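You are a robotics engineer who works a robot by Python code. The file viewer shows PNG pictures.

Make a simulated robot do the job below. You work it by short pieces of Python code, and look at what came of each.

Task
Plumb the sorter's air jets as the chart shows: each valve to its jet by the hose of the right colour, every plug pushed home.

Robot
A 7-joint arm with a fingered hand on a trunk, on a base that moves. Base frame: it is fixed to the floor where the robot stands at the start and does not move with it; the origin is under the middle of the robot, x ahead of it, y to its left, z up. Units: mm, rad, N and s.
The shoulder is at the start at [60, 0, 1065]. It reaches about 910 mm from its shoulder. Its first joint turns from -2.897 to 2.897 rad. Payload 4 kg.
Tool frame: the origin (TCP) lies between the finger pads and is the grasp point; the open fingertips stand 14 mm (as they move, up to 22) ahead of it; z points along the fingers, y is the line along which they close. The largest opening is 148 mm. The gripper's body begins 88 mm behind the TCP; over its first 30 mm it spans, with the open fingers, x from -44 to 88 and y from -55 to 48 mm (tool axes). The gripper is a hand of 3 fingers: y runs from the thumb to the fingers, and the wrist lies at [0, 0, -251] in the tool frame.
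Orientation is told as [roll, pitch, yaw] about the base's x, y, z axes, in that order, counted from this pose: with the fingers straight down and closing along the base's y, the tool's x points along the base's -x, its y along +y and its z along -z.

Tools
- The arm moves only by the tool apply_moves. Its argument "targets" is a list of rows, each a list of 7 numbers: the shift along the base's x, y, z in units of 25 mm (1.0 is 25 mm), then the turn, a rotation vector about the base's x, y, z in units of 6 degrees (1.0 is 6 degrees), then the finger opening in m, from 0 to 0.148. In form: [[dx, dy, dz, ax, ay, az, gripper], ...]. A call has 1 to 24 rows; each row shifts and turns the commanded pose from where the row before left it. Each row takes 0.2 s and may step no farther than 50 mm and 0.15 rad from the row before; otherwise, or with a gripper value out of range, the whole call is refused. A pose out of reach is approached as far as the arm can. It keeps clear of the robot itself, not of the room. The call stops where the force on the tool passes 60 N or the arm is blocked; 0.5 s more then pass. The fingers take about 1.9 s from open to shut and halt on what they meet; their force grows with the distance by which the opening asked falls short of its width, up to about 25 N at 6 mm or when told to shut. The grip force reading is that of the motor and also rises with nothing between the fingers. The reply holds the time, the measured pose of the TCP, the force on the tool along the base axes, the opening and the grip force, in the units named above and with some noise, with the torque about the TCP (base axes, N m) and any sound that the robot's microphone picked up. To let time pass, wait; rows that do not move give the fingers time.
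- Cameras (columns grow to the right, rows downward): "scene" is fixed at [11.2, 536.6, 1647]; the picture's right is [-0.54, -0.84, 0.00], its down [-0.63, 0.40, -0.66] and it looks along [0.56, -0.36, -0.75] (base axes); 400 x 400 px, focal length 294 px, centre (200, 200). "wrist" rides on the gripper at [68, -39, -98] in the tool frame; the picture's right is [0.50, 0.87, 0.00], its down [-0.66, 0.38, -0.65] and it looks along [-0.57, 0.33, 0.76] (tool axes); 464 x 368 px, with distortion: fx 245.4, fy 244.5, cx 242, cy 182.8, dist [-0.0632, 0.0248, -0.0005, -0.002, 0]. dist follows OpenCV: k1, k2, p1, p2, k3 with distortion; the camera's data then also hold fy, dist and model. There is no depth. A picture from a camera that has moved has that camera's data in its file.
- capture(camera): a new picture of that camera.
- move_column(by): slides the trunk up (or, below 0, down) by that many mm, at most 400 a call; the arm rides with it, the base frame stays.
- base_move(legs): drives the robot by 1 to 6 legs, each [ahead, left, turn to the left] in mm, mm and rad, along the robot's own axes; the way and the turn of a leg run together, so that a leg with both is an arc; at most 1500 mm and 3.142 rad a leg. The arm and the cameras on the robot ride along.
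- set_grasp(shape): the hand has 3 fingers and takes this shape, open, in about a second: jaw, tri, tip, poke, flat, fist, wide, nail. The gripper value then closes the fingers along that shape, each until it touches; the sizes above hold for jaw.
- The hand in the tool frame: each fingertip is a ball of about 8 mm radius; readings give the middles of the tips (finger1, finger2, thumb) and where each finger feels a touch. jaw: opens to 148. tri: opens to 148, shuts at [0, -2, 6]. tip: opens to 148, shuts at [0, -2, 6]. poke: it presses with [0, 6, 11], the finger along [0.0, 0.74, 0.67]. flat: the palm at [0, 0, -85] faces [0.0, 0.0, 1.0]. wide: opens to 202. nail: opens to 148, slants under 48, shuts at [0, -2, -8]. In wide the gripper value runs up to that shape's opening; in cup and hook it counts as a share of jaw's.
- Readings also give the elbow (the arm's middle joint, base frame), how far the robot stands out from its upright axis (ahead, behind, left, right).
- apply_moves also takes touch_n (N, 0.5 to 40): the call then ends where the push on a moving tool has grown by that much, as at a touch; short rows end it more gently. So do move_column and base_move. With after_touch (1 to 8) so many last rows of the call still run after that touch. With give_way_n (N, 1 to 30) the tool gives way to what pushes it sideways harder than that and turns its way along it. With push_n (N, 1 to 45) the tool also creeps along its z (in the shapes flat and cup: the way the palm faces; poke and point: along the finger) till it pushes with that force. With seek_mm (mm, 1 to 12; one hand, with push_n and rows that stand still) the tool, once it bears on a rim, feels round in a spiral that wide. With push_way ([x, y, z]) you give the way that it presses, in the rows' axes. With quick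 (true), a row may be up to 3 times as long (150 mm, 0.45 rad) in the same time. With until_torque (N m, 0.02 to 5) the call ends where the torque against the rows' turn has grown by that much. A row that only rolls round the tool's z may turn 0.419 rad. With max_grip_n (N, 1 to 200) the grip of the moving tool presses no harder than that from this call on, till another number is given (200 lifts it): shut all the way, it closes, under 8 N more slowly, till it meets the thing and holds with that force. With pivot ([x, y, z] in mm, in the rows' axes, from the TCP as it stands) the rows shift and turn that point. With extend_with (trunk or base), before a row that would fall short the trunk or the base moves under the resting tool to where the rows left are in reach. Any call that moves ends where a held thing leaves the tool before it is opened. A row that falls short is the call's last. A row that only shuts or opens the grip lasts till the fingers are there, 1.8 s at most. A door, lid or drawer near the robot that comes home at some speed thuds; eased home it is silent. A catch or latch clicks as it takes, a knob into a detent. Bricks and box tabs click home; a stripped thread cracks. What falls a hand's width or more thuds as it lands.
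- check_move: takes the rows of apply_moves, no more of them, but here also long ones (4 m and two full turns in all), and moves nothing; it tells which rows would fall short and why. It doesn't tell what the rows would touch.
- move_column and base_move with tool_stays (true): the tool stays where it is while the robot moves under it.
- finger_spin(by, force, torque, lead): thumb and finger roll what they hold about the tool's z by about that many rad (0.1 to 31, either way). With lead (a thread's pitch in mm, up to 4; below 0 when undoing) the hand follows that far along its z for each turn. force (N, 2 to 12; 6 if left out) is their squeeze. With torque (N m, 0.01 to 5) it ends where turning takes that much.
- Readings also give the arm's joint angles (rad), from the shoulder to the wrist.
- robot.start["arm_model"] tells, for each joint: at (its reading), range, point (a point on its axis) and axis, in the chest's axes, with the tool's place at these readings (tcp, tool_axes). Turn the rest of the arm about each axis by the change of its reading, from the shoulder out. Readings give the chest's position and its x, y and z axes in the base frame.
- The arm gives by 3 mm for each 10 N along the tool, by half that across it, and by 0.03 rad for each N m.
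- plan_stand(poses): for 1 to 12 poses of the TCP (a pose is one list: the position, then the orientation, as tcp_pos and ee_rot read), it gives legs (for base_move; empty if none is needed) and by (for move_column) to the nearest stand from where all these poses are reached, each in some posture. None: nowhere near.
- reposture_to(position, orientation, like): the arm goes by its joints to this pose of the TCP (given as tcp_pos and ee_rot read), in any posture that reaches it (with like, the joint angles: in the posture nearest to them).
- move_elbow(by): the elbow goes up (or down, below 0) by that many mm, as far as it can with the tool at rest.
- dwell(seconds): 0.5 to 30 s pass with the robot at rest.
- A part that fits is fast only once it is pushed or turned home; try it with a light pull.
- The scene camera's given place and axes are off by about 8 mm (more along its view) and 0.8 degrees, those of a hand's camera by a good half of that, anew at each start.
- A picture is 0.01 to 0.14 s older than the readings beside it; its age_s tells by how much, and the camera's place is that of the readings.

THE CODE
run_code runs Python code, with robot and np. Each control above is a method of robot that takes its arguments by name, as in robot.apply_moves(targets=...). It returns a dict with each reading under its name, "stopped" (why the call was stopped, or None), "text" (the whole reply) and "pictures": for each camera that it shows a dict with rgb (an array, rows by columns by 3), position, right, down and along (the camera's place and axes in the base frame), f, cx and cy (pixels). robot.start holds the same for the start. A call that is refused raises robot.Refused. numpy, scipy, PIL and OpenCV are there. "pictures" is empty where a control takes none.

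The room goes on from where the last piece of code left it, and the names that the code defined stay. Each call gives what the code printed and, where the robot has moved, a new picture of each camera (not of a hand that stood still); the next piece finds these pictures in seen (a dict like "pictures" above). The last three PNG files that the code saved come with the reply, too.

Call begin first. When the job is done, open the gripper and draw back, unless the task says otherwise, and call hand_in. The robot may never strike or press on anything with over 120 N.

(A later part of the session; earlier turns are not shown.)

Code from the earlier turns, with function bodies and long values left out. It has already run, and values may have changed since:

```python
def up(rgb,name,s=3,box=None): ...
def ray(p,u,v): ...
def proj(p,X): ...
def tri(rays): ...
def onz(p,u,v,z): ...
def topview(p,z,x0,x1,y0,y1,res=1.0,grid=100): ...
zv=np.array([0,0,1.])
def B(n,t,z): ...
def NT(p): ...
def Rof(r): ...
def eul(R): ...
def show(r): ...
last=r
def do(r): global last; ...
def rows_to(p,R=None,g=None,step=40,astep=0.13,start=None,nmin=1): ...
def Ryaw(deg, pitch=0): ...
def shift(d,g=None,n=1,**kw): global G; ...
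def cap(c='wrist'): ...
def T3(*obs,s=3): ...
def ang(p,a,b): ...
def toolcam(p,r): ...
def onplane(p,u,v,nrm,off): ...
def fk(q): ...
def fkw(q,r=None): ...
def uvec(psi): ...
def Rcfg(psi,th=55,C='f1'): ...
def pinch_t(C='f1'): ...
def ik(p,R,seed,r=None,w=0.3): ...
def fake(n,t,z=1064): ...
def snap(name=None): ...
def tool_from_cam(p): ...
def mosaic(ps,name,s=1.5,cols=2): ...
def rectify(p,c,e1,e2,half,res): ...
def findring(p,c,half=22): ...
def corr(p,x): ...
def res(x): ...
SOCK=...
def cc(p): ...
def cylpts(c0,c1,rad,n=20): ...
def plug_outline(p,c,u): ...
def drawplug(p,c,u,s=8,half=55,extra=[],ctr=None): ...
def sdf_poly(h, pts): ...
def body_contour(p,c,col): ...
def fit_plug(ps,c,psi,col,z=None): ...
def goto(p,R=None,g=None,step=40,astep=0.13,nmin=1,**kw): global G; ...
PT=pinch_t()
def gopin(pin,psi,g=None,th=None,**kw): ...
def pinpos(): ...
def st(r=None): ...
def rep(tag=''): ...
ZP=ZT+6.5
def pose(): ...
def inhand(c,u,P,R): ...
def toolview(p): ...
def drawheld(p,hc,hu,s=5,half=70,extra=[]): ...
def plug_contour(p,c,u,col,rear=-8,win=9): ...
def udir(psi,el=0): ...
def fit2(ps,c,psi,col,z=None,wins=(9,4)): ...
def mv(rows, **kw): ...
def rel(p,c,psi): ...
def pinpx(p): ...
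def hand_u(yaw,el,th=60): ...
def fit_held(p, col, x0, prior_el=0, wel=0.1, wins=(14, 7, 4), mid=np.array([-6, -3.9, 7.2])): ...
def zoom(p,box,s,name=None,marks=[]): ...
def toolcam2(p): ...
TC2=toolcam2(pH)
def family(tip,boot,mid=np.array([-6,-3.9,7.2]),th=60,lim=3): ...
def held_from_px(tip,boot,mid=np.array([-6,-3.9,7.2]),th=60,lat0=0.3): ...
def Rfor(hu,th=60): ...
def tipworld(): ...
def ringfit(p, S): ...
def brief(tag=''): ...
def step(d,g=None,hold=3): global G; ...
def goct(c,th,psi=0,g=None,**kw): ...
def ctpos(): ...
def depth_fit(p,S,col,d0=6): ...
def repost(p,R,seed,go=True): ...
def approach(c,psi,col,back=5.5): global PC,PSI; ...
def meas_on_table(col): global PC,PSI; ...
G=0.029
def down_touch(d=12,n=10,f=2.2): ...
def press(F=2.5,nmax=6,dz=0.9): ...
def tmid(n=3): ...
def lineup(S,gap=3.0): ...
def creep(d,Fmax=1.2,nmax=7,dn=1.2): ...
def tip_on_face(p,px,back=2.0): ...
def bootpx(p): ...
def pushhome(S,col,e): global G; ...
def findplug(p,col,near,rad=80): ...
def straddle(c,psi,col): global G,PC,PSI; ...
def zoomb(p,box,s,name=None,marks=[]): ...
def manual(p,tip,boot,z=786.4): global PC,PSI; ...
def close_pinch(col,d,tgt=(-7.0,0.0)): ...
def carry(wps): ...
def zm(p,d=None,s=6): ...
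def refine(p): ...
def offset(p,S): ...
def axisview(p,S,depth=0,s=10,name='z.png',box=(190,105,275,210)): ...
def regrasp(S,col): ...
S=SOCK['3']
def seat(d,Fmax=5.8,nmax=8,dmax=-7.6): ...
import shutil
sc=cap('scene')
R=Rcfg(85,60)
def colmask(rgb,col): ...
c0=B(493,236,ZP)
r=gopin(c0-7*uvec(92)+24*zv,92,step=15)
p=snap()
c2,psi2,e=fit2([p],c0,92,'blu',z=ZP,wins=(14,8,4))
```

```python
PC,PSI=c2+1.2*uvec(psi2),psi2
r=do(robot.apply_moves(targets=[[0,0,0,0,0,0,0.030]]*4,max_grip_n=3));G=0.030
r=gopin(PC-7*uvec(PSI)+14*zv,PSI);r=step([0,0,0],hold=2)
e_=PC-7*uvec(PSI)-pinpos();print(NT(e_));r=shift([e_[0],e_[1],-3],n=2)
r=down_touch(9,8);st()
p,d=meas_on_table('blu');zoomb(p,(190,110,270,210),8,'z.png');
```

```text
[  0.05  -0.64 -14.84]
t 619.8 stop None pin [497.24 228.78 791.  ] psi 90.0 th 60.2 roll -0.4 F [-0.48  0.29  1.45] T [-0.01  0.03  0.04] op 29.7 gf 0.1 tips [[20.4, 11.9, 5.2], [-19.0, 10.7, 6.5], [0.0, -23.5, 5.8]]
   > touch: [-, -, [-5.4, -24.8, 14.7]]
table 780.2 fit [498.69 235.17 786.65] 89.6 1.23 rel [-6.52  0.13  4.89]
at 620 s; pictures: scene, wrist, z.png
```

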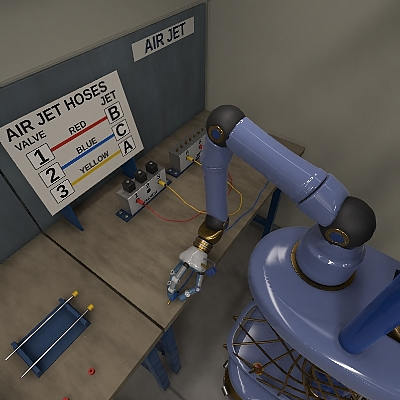

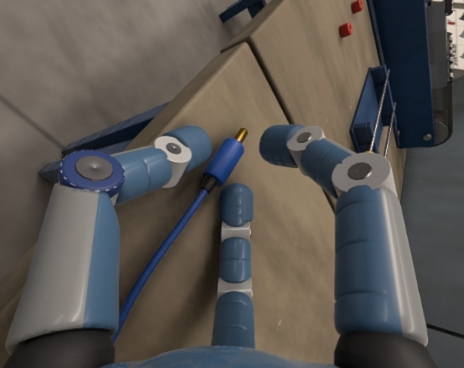

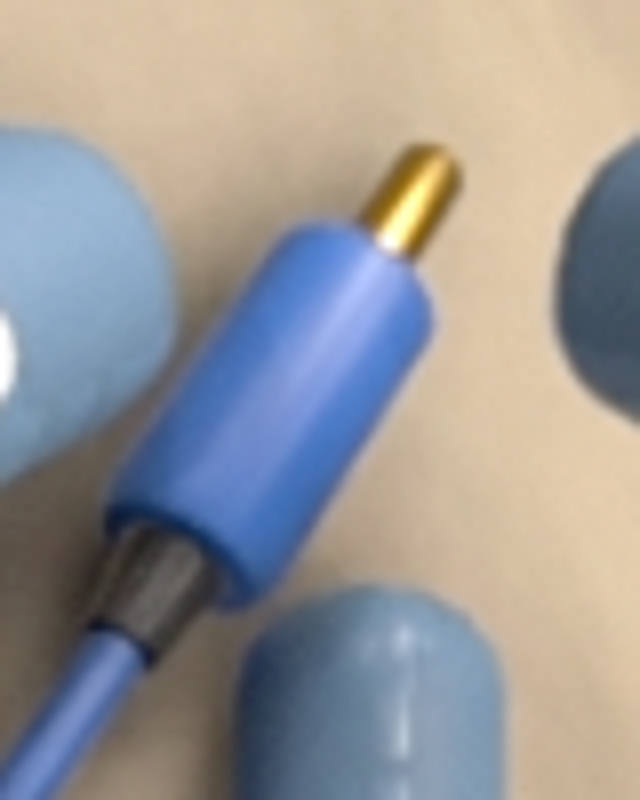

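```python
d=manual(refine(p),(190+428/8,110+177/8),(190+119/8,110+645/8),z=786.6)
close_pinch('blu',d,tgt=(-7.3,-0.2))
```

```text
len 48.0 [496.99 236.81 786.6 ] 89.7 rel [-8.03 -0.29  4.4 ]
22 F [-0.22 -0.29 -0.12] op 21.8 gf 0.1 None None []
press z=788.9 F [-0.93 -0.84  3.15] op 22.4 gf 0.0 [None, [-36.7, 14.7, -3.8], [-5.6, -19.8, 15.0]] None []
17 F [-0.12 -0.36  0.95] op 18.2 gf 2.8 [None, [-10.8, 0.7, 5.8], [-2.8, -9.9, 6.4]] None []
press z=787.5 F [-0.61  0.56  2.13] op 18.1 gf 3.3 [None, [-11.2, 1.1, 6.0], [-4.2, -12.5, 7.7]] None []
12.5 F [-0.7   0.43  1.64] op 18.0 gf 3.2 [None, [-10.9, 1.2, 6.1], [-4.3, -12.1, 8.1]] None []
press z=787.4 F [-0.31  0.32  3.83] op 17.6 gf 3.2 [None, [-9.7, 1.0, 6.8], [-3.7, -13.3, 8.6]] None []
t 635.5 stop None pin [497.59 229.89 787.38] psi 89.6 th 60.1 roll 0.3 F [0.39 0.56 3.73] T [0.02 0.02 0.  ] op 17.6 gf 2.7 tips [[9.6, 5.9, 3.8], [-12.6, 6.6, 5.0], [-0.2, -16.2, 4.7]]
   > touch: [-, [-10.1, 0.9, 6.5], [-3.8, -12.7, 8.7]]
t 637.6 stop None pin [497.29 230.34 798.14] psi 89.7 th 60.0 roll 0.3 F [-0.   -0.22  0.22] T [-0.   -0.03 -0.02] op 16.1 gf 2.9 tips [[9.6, 5.9, 3.8], [-13.5, 6.8, 5.6], [-0.2, -15.6, 6.1]]
   > touch: [-, [-10.8, -0.9, 5.8], [-3.8, -11.1, 6.0]]
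at 638 s; pictures: scene, wrist, m.png
```

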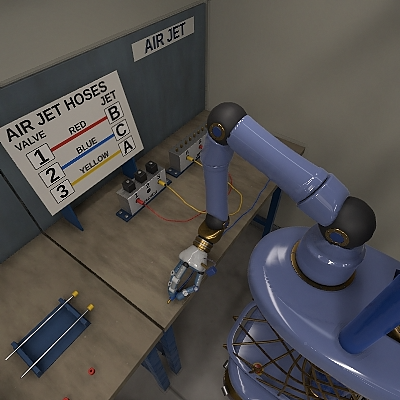

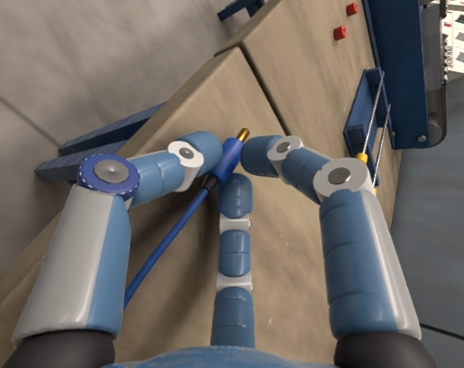

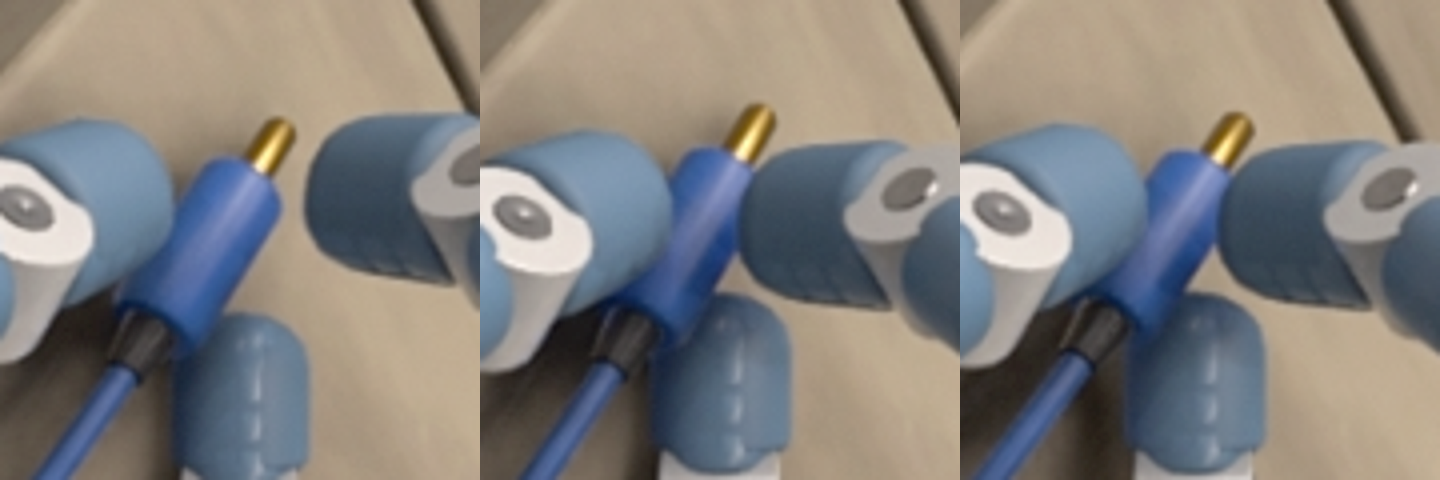

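```python
S=SOCK['2']
ok=carry([(515,220,840,82),(600,120,890,50),(700,0,895,10),(745,-14,880,0),(767,-14,844,0)])
if ok: mid=tmid()
p=snap();st();print(mid,last['joint angles'])
zoomb(p,(190,95,275,210),10,'z.png');
up(cap('scene')['rgb'],'s.png',4,(90,110,320,320))
```

```text
(515, 220, 840, 82) F [-0.32  0.01  0.2 ] op 16.1 gf 2.6 [None, [-10.9, -0.4, 5.0], [-3.7, -10.5, 5.8]] None []
(600, 120, 890, 50) F [-0.69  0.16 -0.4 ] op 17.1 gf 3.5 [None, [-10.8, 1.5, 6.1], [-4.0, -9.7, 6.5]] None []
(700, 0, 895, 10) F [-0.14 -0.37 -0.4 ] op 16.5 gf 3.4 [None, [-11.6, 1.6, 6.3], [-4.7, -11.2, 6.5]] None []
(745, -14, 880, 0) F [ 0.33  0.3  -0.5 ] op 15.8 gf 2.7 [None, [-10.9, 0.3, 6.2], [-4.5, -11.3, 5.6]] None []
(767, -14, 844, 0) F [ 0.35 -0.78 -0.1 ] op 17.2 gf 2.8 [None, [-10.7, 0.1, 5.7], [-3.8, -9.7, 6.3]] None []
t 649.4 stop None pin [766.72 -17.48 845.97] psi -0.3 th 60.0 roll 0.0 F [ 0.09  0.38 -0.13] T [ 0.01 -0.    0.01] op 17.0 gf 3.2 tips [[9.6, 5.9, 3.8], [-12.8, 7.1, 6.6], [-0.3, -15.2, 4.9]]
   > touch: [-, [-11.1, 0.8, 6.1], [-4.8, -10.0, 5.9]]
[-7.55 -4.37  5.92] [0.101, 0.969, 0.086, 2.079, -0.007, -0.948, 0.965]
at 650 s; pictures: scene, wrist, z.png, s.png
```

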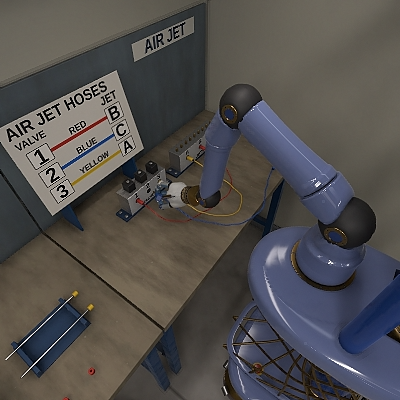

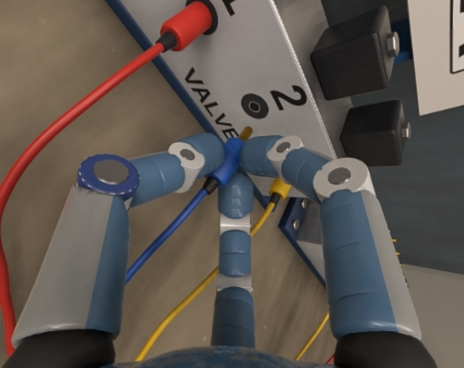

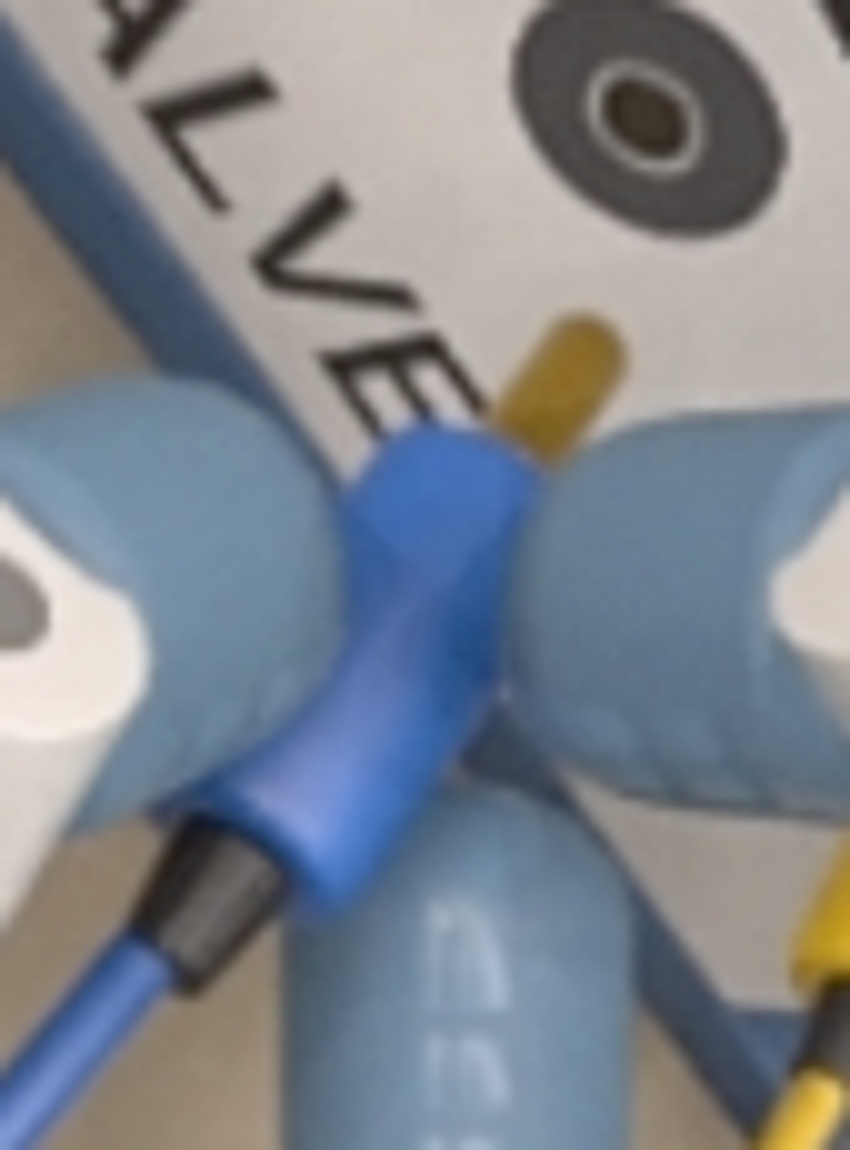

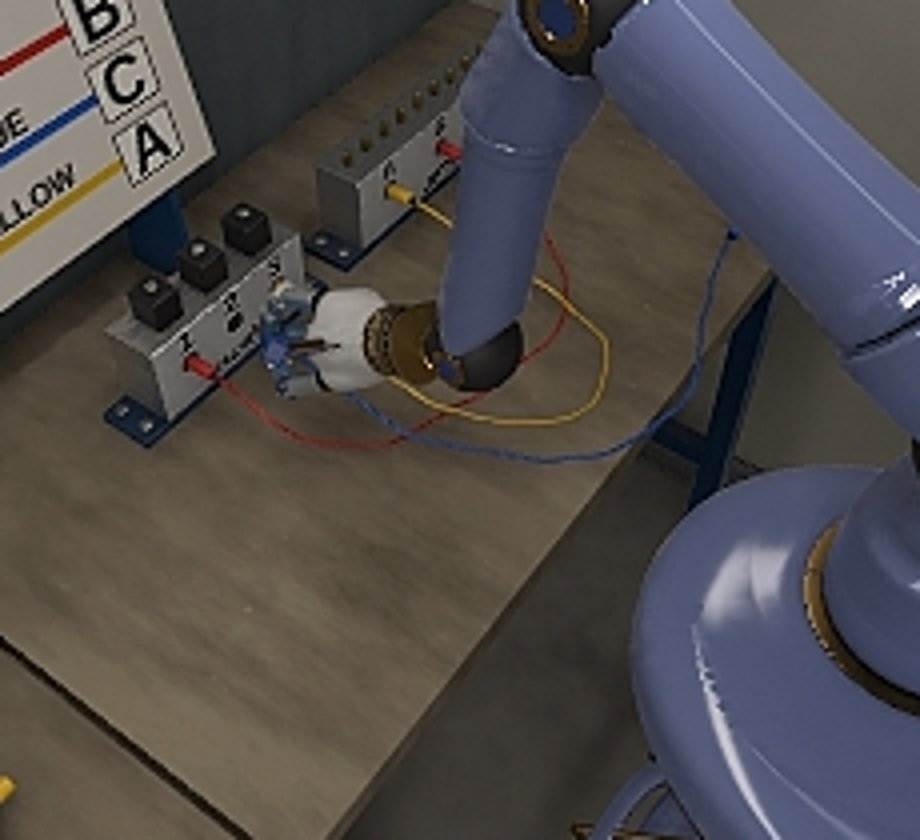

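```python
def held2(tip,boot,mid):
    t,u=held_from_px(tip,boot,mid=mid,lat0=0.2);return t+1.6*ray(TC2,*tip)[1],u
ht,hu=held2((248.5,130.5),(206.1,191.5),mid)
p,d=lineup(S)
```

```text
held: yaw 1.5 el 4.8 from rear 6.3 lat 0.5 up -1.6
 F [ 0.22 -0.   -0.22] op 16.1 gf 2.3 [None, [-10.9, 0.2, 6.4], [-3.6, -10.9, 6.1]] None []
   ring (array([823.2 , -14.76, 839.86]), 80) tip->hole (gap,t,z) [ 6.25 -1.02 -0.66]
   ring (array([823.2 , -14.23, 840.23]), 80) tip->hole (gap,t,z) [ 4.07  0.09 -0.25]
[246.78 133.96  78.  ]
at 652 s; pictures: scene, wrist, z.png
```

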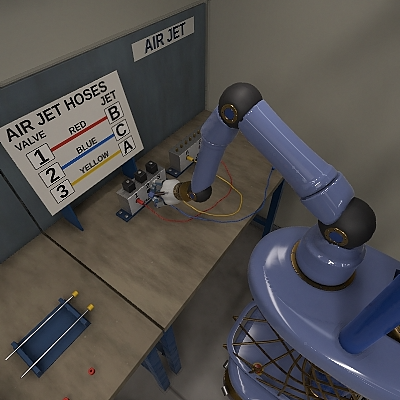

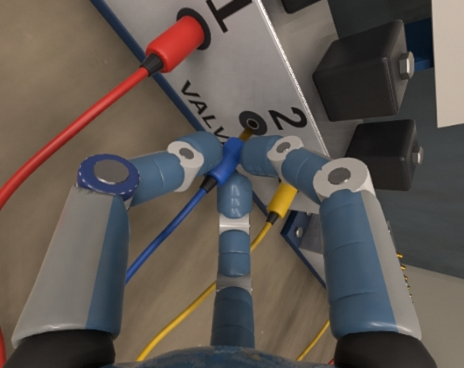

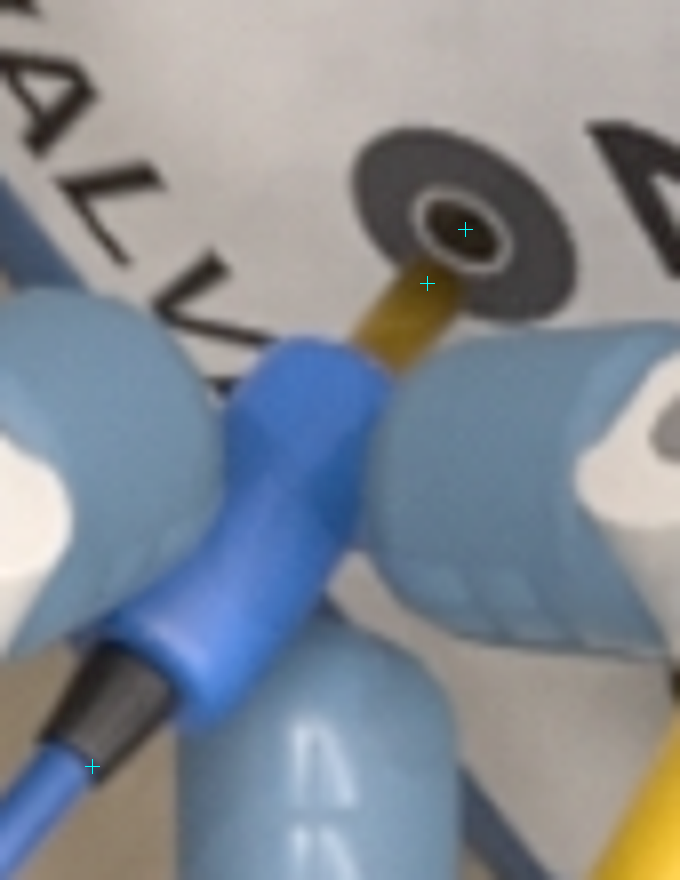

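```python
mid=tmid(2)
ht,hu=held2((248.3,130.6),(204.2,190.7),mid)
p,d=lineup(S)
r=step(B(d[0]-2.0,d[1],d[2]),hold=2);d=offset(cap(),S)
p,d=creep(d,Fmax=1.1,dn=1.0,nmax=8)
axisview(p,S,2.5,s=8);
```

```text
held: yaw 0.5 el 5.5 from rear 6.4 lat 0.3 up -1.2
 F [ 0.09 -0.12 -0.05] op 16.0 gf 3.1 [None, [-10.9, 1.2, 6.6], [-4.1, -10.6, 6.3]] None []
   ring (array([823.2 , -13.84, 840.66]), 81) tip->hole (gap,t,z) [ 6.83 -0.33 -0.6 ]
   ring (array([823.2 , -13.96, 840.56]), 72) tip->hole (gap,t,z) [ 2.54  0.29 -0.24]
[247.25 132.66  89.  ]
   ring (array([823.2 , -14.23, 840.26]), 62) tip->hole (gap,t,z) [ 1.77 -0.67  0.55]
0 F [ 0.12 -0.09 -0.42] op 16.0 gf 2.8 [None, [-10.9, 1.8, 7.6], [-4.1, -10.1, 6.1]] None []
   ring (array([823.2 , -13.31, 840.14]), 63) tip->hole (gap,t,z) [0.82 0.28 0.22]
1 F [ 0.11  0.14 -0.33] op 16.0 gf 3.2 [None, [-12.0, 1.4, 6.6], [-4.0, -9.8, 6.1]] None []
   ring (array([823.2 , -13.76, 840.46]), 57) tip->hole (gap,t,z) [ 0.05 -0.52  0.37]
2 F [-0.1  -0.19 -0.2 ] op 16.0 gf 3.0 [None, [-10.6, 0.9, 7.3], [-4.2, -10.3, 6.1]] None []
   ring (array([823.2 , -14.99, 839.11]), 51) tip->hole (gap,t,z) [ 0.36 -1.65 -0.13]
3 F [ 0.05  0.24 -0.51] op 16.0 gf 3.1 [None, [-10.6, 0.6, 6.9], [-4.1, -9.4, 6.1]] None []
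   ring (array([823.2 , -14.87, 839.73]), 52) tip->hole (gap,t,z) [-0.13 -0.94 -1.04]
4 F [-0.47  0.11 -0.2 ] op 16.0 gf 2.8 [None, [-10.6, 0.6, 6.7], [-4.1, -9.7, 6.0]] None []
   ring (array([823.2 , -14.26, 840.68]), 58) tip->hole (gap,t,z) [-2.19  0.95  0.76]
5 F [-0.74  0.51 -0.06] op 15.9 gf 3.3 [None, [-11.0, 1.9, 6.2], [-3.9, -11.2, 5.5]] None []
   ring (array([823.2 , -13.96, 839.33]), 55) tip->hole (gap,t,z) [-2.34 -0.23  0.31]
6 F [-1.8   0.61  0.26] op 15.9 gf 3.3 [None, [-11.0, 0.9, 5.4], [-4.8, -10.8, 6.4]] None []
   ring (array([823.2 , -13.52, 839.99]), 55) tip->hole (gap,t,z) [-3.66  0.14  0.96]
at 661 s; pictures: scene, wrist, m.png, z.png
```

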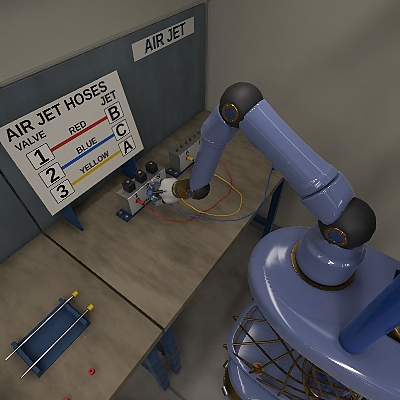

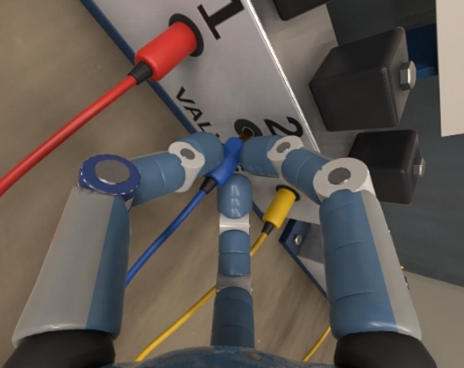

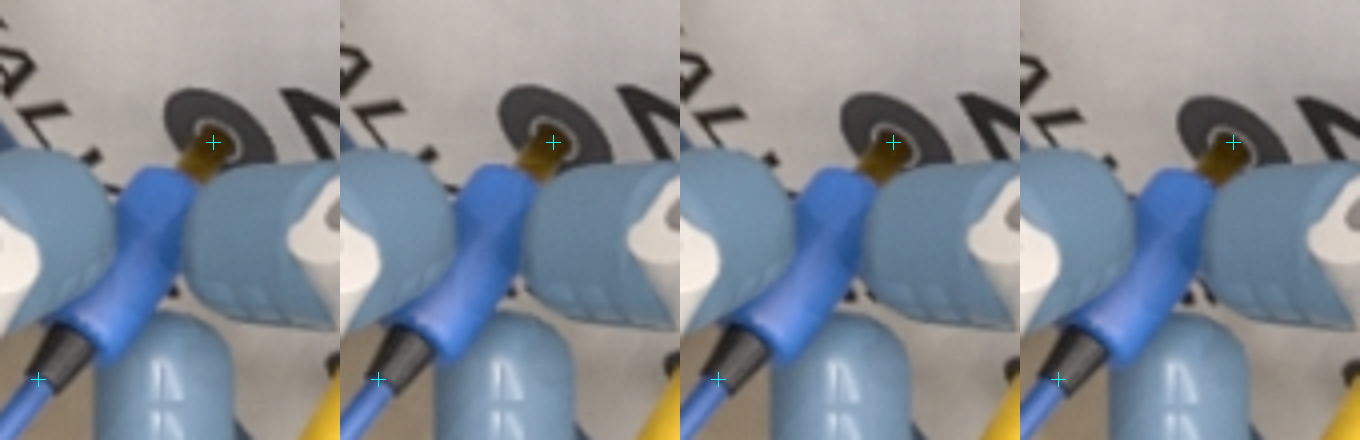

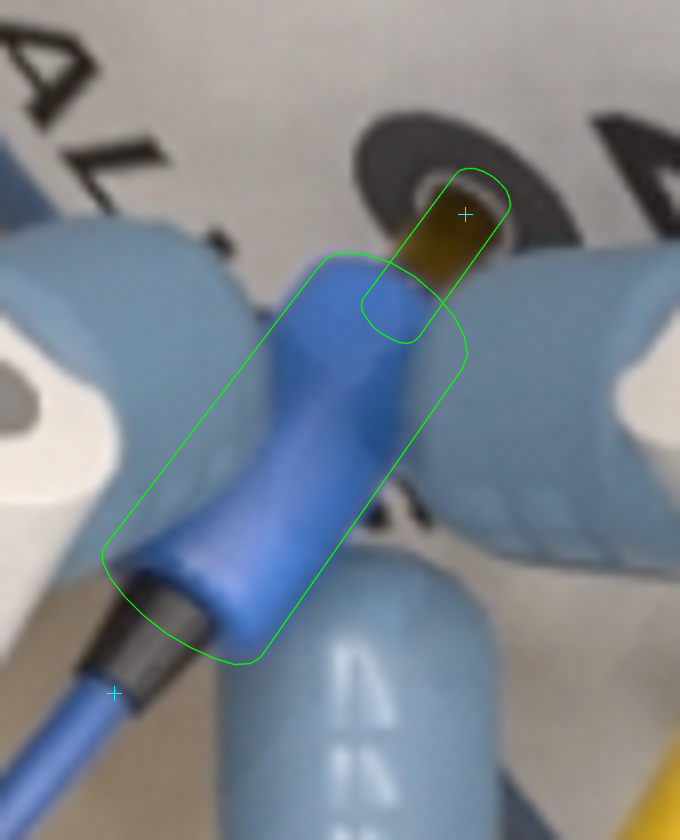

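```python
p,d=seat(d,nmax=9)
```

```text
cap5 F [-1.76  0.4   0.09] op 16.0 gf 2.8 [None, [-9.8, 1.0, 6.1], [-2.8, -9.8, 5.6]] None []
0 F [-3.02  0.2  -0.1 ] op 14.8 gf 4.5 [None, [-9.9, 1.1, 6.1], [-3.9, -10.2, 5.8]] None []
   ring (array([823.2 , -14.44, 840.72]), 56) tip->hole (gap,t,z) [-4.62  0.49 -0.03]
1 F [-3.46 -0.26 -0.02] op 15.4 gf 4.8 [None, [-10.0, 1.1, 5.9], [-2.9, -10.0, 6.4]] None []
   ring (array([823.2 , -14.4 , 840.64]), 57) tip->hole (gap,t,z) [-4.94  0.63  0.1 ]
2 F [-4.74 -0.37  0.04] op 15.5 gf 4.5 [None, [-9.6, 1.7, 6.4], [-3.6, -10.0, 6.6]] None []
   ring (array([823.2 , -14.  , 840.77]), 55) tip->hole (gap,t,z) [-6.53  0.33  0.66]
3 F [-3.71 -0.33 -0.27] op 15.5 gf 4.7 [None, [-10.1, 0.6, 6.2], [-3.6, -10.4, 6.2]] None []
   ring (array([823.2 , -13.94, 839.15]), 48) tip->hole (gap,t,z) [-7.24 -0.71 -1.34]
4 F [-3.39  0.21  0.1 ] op 15.5 gf 4.8 [None, [-10.2, 0.7, 5.7], [-2.6, -10.6, 6.0]] None []
   ring (array([823.2 , -14.2 , 840.69]), 47) tip->hole (gap,t,z) [-8.5  -0.21 -1.05]
at 667 s; pictures: scene, wrist, m.png
```

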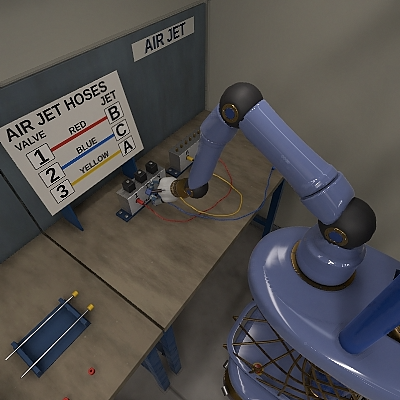

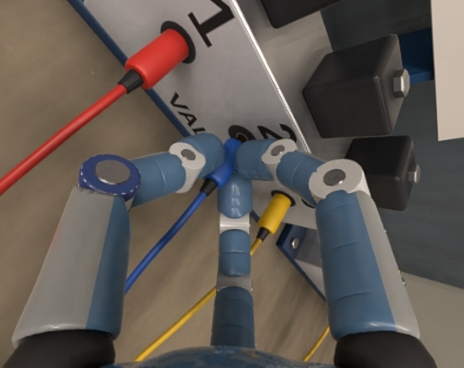

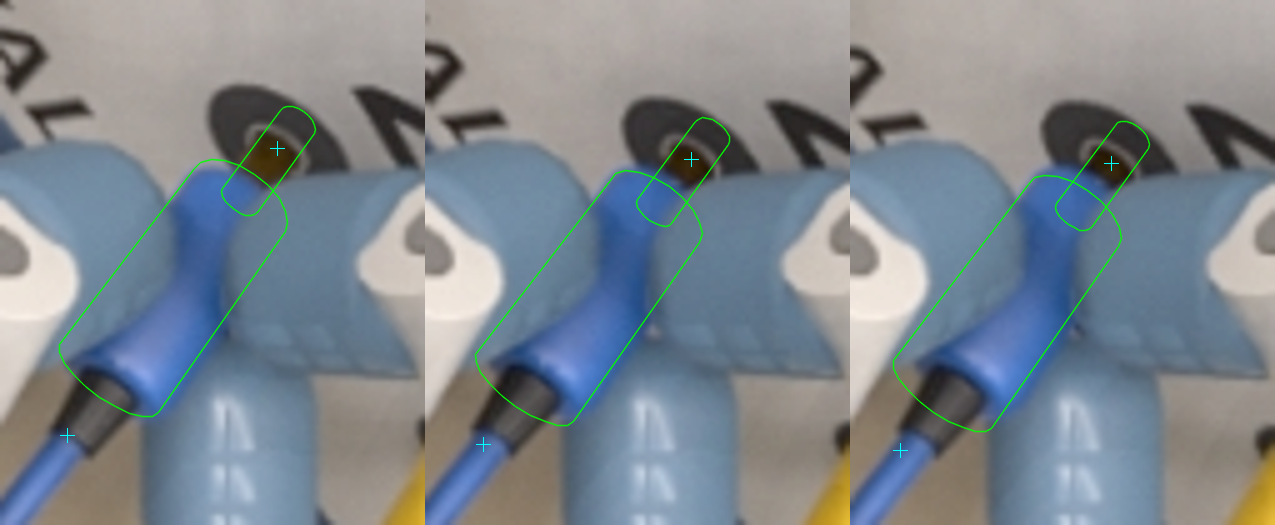

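```python
e=regrasp(S,'blu')
```

```text
unload F [-3.07  0.1   0.41] op 15.5 gf 5.2 [None, [-10.3, 1.3, 6.2], [-3.1, -10.0, 6.8]] None []
21 F [-0.83 -0.08  0.03] op 19.9 gf 0.0 None None []
31 F [-0.01 -0.01  0.21] op 30.3 gf 0.0 None None []
plug there 0.8603661855414706
err [ 2.23  0.   -0.09] [-0.09 -0.1  -0.09]
at 674 s; pictures: scene, wrist, m.png
```

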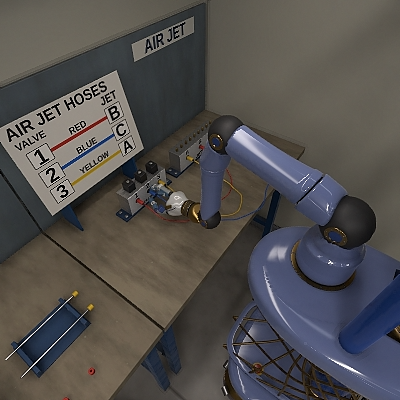

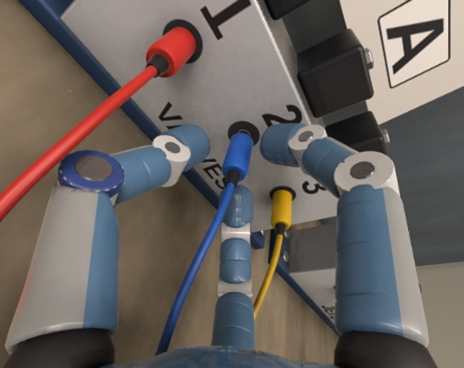

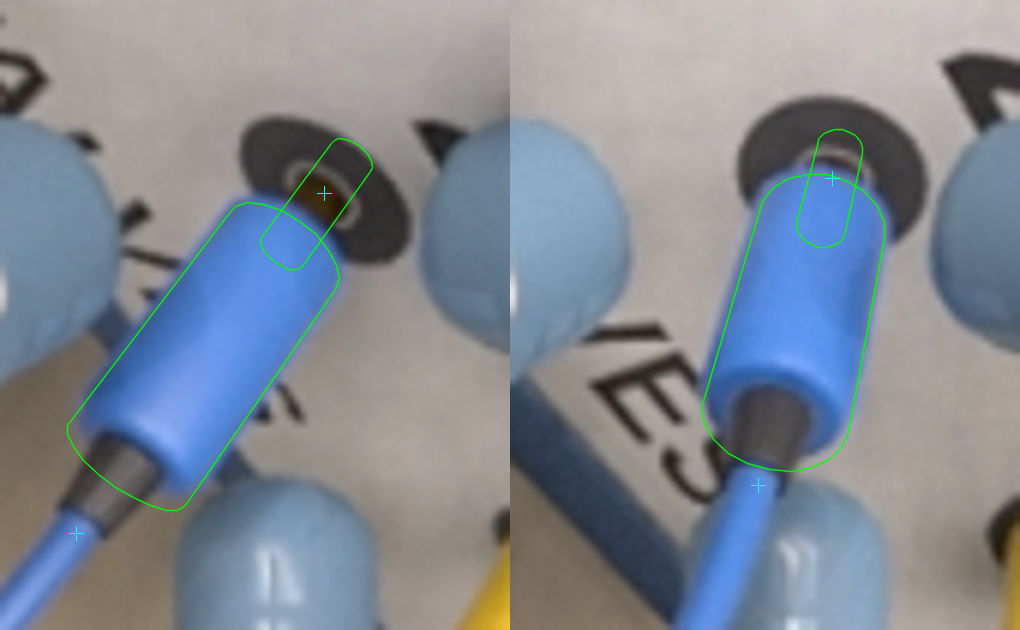

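```python
r=step(B(1.5,0,0),hold=1)
pushhome(S,'blu',e)
```

```text
18 F [ 0.03  0.02 -0.15] op 18.1 gf 0.0 None None []
shut F [ 2.72 -0.19  0.98] op 15.8 gf 24.3 [[6.8, 3.3, 5.5], [-5.0, 3.8, 4.0], [0.4, -6.9, 1.4]] None []
0 n=797.1 F [ 0.6  -0.04  1.14] op 15.8 gf 24.6 [[7.6, 3.7, 4.5], [-5.7, 2.0, 3.8], [0.8, -7.1, 3.3]] None []
1 n=797.5 F [-3.04  0.33  1.27] op 15.9 gf 25.4 [[7.3, 2.7, 3.6], [-6.1, 3.3, 3.0], [1.6, -6.9, 3.2]] None []
2 n=798.7 F [-5.78 -0.16  1.04] op 15.9 gf 24.6 [[6.9, 3.5, 3.6], [-6.1, 3.0, 2.8], [0.3, -7.3, 3.0]] None []
3 n=799.3 F [-9.01 -0.23  1.96] op 16.0 gf 25.2 [[6.4, 2.9, 4.1], [-6.0, 2.6, 2.9], [1.1, -6.6, 3.3]] None []
4 n=799.7 F [-9.13  0.25  1.49] op 16.0 gf 25.0 [[7.2, 3.0, 4.1], [-5.9, 2.3, 3.1], [1.1, -6.8, 2.6]] None []
5 n=800.5 F [-11.01   0.23   1.5 ] op 16.0 gf 24.9 [[7.1, 4.0, 4.5], [-6.1, 2.8, 3.7], [1.1, -7.1, 3.0]] None []
6 n=801.1 F [-12.35   0.47   1.62] op 16.0 gf 25.1 [[7.3, 2.7, 3.8], [-5.6, 3.4, 3.3], [1.1, -7.9, 2.0]] None []
7 n=804.4 F [-10.15   0.59   1.37] op 16.0 gf 24.9 [[7.1, 2.4, 3.9], [-5.0, 3.4, 3.7], [1.4, -7.3, 3.6]] None ['heard: snap']
8 n=805.0 F [-9.94 -0.01  1.94] op 16.0 gf 25.1 [[7.6, 3.1, 4.4], [-5.6, 3.8, 2.8], [0.8, -6.9, 2.9]] None []
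9 n=805.6 F [-11.    -0.6    0.54] op 16.0 gf 24.9 [[6.2, 2.7, 4.0], [-4.5, 2.9, 3.3], [0.7, -7.0, 2.1]] None []
10 n=806.0 F [-12.9   -0.96   1.38] op 17.1 gf 25.2 [[7.5, 2.7, 3.7], [-4.8, 2.8, 2.8], [0.7, -6.8, 3.8]] None []
11 n=806.4 F [-15.89  -1.36   0.21] op 17.3 gf 24.9 [[6.5, 3.0, 3.3], [-5.9, 3.3, 2.9], [0.6, -6.9, 3.5]] None []
pull n=804.3 F [ 2.8  -0.38  0.91] op 16.5 gf 24.7 [[7.8, 3.1, 4.6], [-4.8, 3.2, 2.5], [0.5, -8.2, 3.1]] None []
snap True [14.86 -3.89 -3.08]
[14.72 -0.45 -0.4 ]
at 701 s; pictures: scene, wrist, m.png
```

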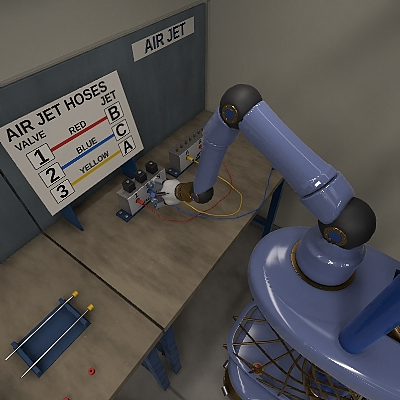

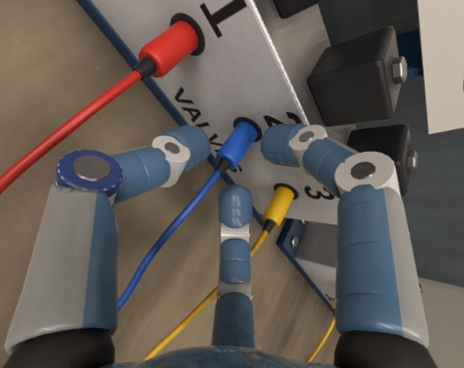

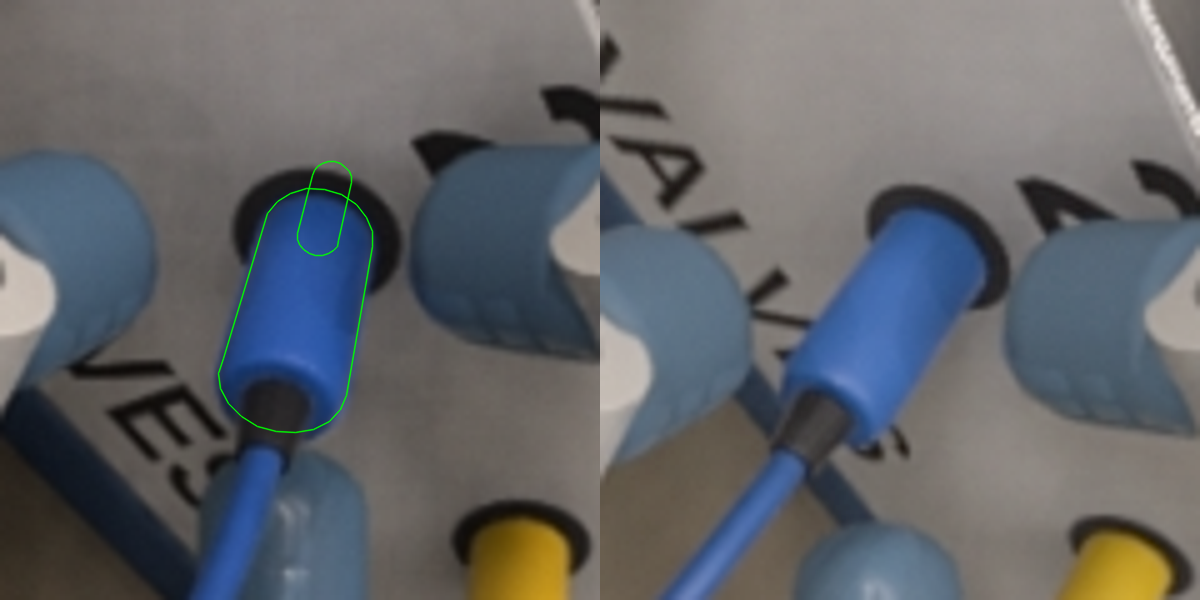

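```python
r=shift(B(-12,0,28),n=3);r=gopin(B(735,-14,945),0,g=0.07,step=25)
r=do(robot.base_move(legs=[[0,-240,0]]));print(NT(list(r['robot x, y, heading'][:2])+[0]),r['stands out'],r['stopped'])
r=gopin(B(620,-350,920),-50,step=25)
r=gopin(B(550,-400,890),-70,g=0.11,step=25);r=step([0,0,0]);p=snap();st();print(last['joint angles'])
c0=findplug(p,'blu',B(530,-450,ZP))
c2,psi2,e=fit2([p],c0,-70,'blu',z=ZP,wins=(8,5,3));print(NT(c2),psi2,e)
up(drawplug(p,c2,uvec(psi2),s=6,half=50),'m.png',1)
up(cap('scene')['rgb'],'s.png',4,(90,110,320,320))
```

```text
[ 121.17 -247.46    0.  ] [648.0, 330.0, 327.0, 314.0] None
t 709.9 stop None pin [ 549.3  -401.83  891.46] psi -69.7 th 60.2 roll -0.2 F [ 0.21 -0.22 -0.18] T [0.02 0.   0.02] op 108.1 gf 0.1 tips [[53.7, 31.5, 5.6], [-54.2, 31.0, 5.5], [0.0, -62.7, 5.6]]
[-0.098, 0.789, 0.082, 2.37, 1.368, -1.112, 1.056]
[array([ 581.42, -346.39,  786.5 ]), array([ 516.95, -474.46,  786.5 ]), array([ 582.94, -328.69,  786.5 ])]
[ 517.01 -470.95  786.5 ] -91.0352239913133 0.44510096668336047
at 710 s; pictures: scene, wrist, m.png, s.png
```

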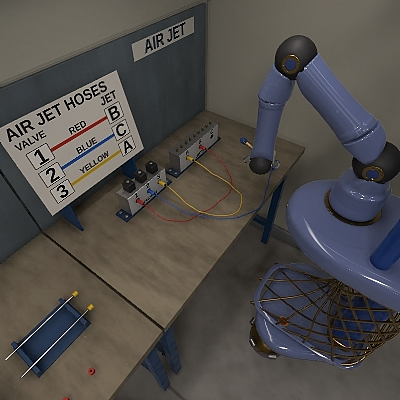

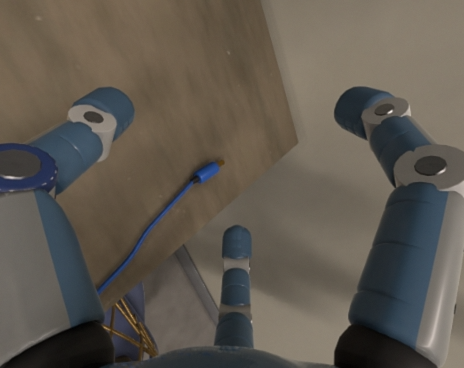

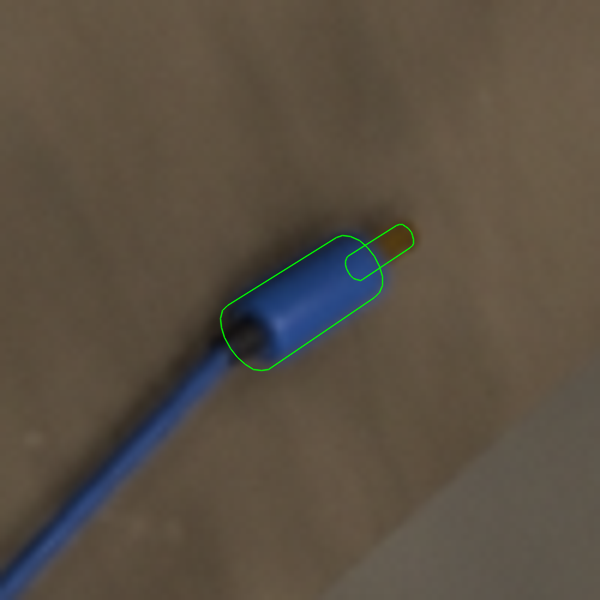

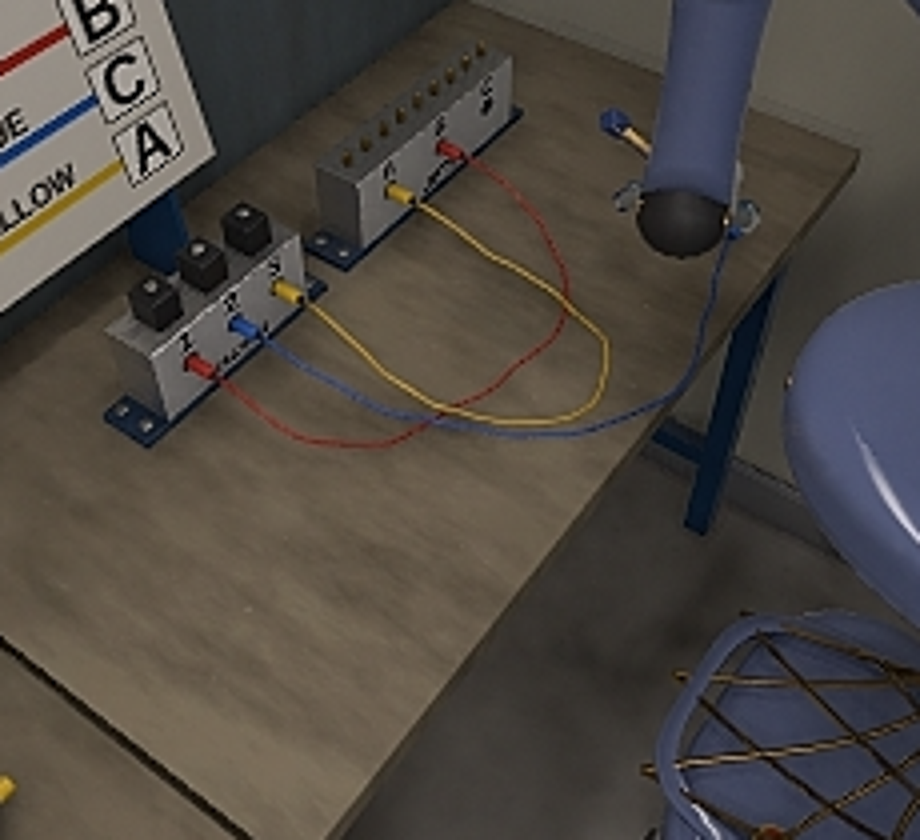

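```python
d=straddle(c2+1.0*uvec(psi2),psi2,'blu');p=cap();zoomb(p,(190,110,270,210),8,'z.png');
```

```text
fit [ 517.77 -469.74  786.5 ] -91.24662740210051 0.8464672101900151
fit [ 516.86 -471.08  786.5 ] -90.2019677417315 1.4846101735788177 rel [-6.83  0.4  13.26]
t 720.8 stop None pin [ 516.36 -463.1   791.32] psi -91.1 th 59.9 roll 0.1 F [-0.17  0.1   1.35] T [-0.01 -0.02 -0.02] op 30.8 gf 0.1 tips [[20.3, 11.8, 6.6], [-19.6, 11.0, 5.6], [0.1, -22.4, 5.8]]
   > touch: [-, -, [-4.6, -23.6, 14.5]]
table 779.2 fit [ 517.32 -471.21  785.72] -90.3 0.92 rel [-7.68 -0.37  5.57]
at 721 s; pictures: scene, wrist, m.png, z.png
```

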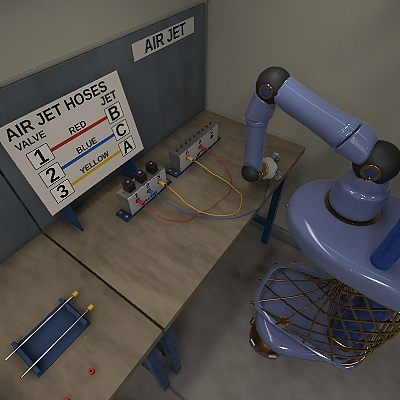

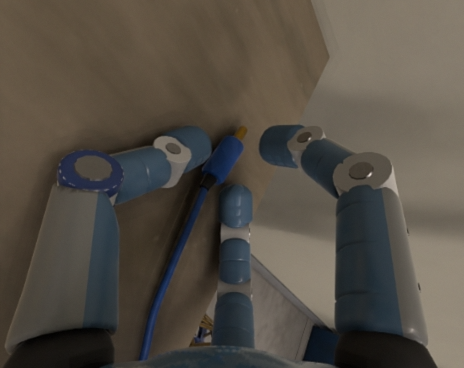

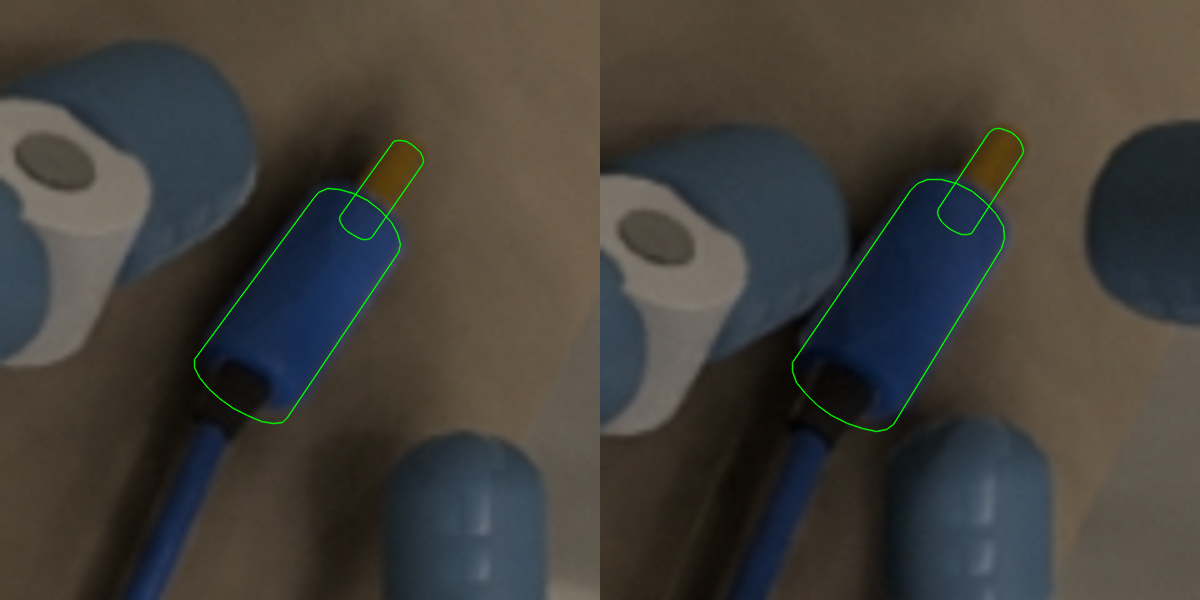

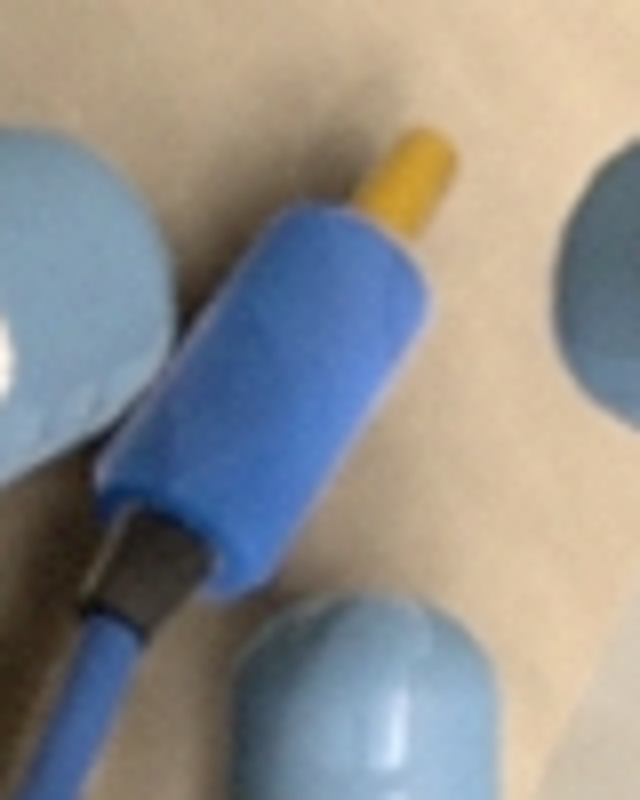

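```python
d=manual(refine(p),(190+423/8,110+162/8),(190+112/8,110+622/8),z=786.3)
close_pinch('blu',d,tgt=(-7.0,-0.1))
```

```text
len 47.7 [ 517.67 -471.95  786.3 ] -91.4 rel [-8.91 -1.32  4.89]
22 F [-0.01 -0.04  0.01] op 21.0 gf 0.0 None None []
press z=788.6 F [ 0.81 -0.33  2.58] op 23.4 gf 0.1 [None, [-36.6, 13.9, -5.4], [-5.2, -19.7, 15.1]] None []
17 F [-0.06  0.11  1.4 ] op 20.4 gf 3.2 [None, [-11.2, 2.0, 4.7], [-4.7, -11.5, 5.5]] stopped in row 3: the held thing left the tool; the commanded pose is now the measured one []
press z=786.9 F [ 0.53 -0.27  2.41] op 18.3 gf 3.1 [None, [-10.5, 3.0, 5.2], [-3.3, -10.1, 6.2]] None []
12.5 F [ 0.18 -0.33  2.7 ] op 18.3 gf 2.9 [None, [-9.8, 3.2, 5.0], [-3.6, -10.5, 5.5]] None []
press z=787.0 F [ 0.14 -0.45  2.72] op 18.3 gf 2.9 [None, [-9.8, 2.4, 5.0], [-4.7, -9.3, 5.7]] None []
t 736.4 stop None pin [ 518.18 -466.35  786.97] psi -90.9 th 60.3 roll -0.1 F [ 0.25 -0.41  2.76] T [0.01 0.03 0.01] op 18.3 gf 3.0 tips [[10.9, 5.8, 3.7], [-12.1, 8.0, 4.1], [-0.8, -15.9, 4.9]]
   > touch: [-, [-10.2, 2.5, 4.6], [-3.6, -9.2, 5.9]]
t 738.3 stop None pin [ 519.   -466.89  799.32] psi -91.0 th 60.4 roll -0.3 F [ 0.17  0.2  -0.37] T [0.03 0.02 0.  ] op 18.4 gf 3.1 tips [[10.9, 5.8, 3.7], [-14.1, 6.7, 5.2], [-0.8, -15.9, 4.9]]
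   > touch: [-, [-11.8, 1.7, 4.6], [-4.4, -10.1, 6.5]]
at 738 s; pictures: scene, wrist, m.png
```

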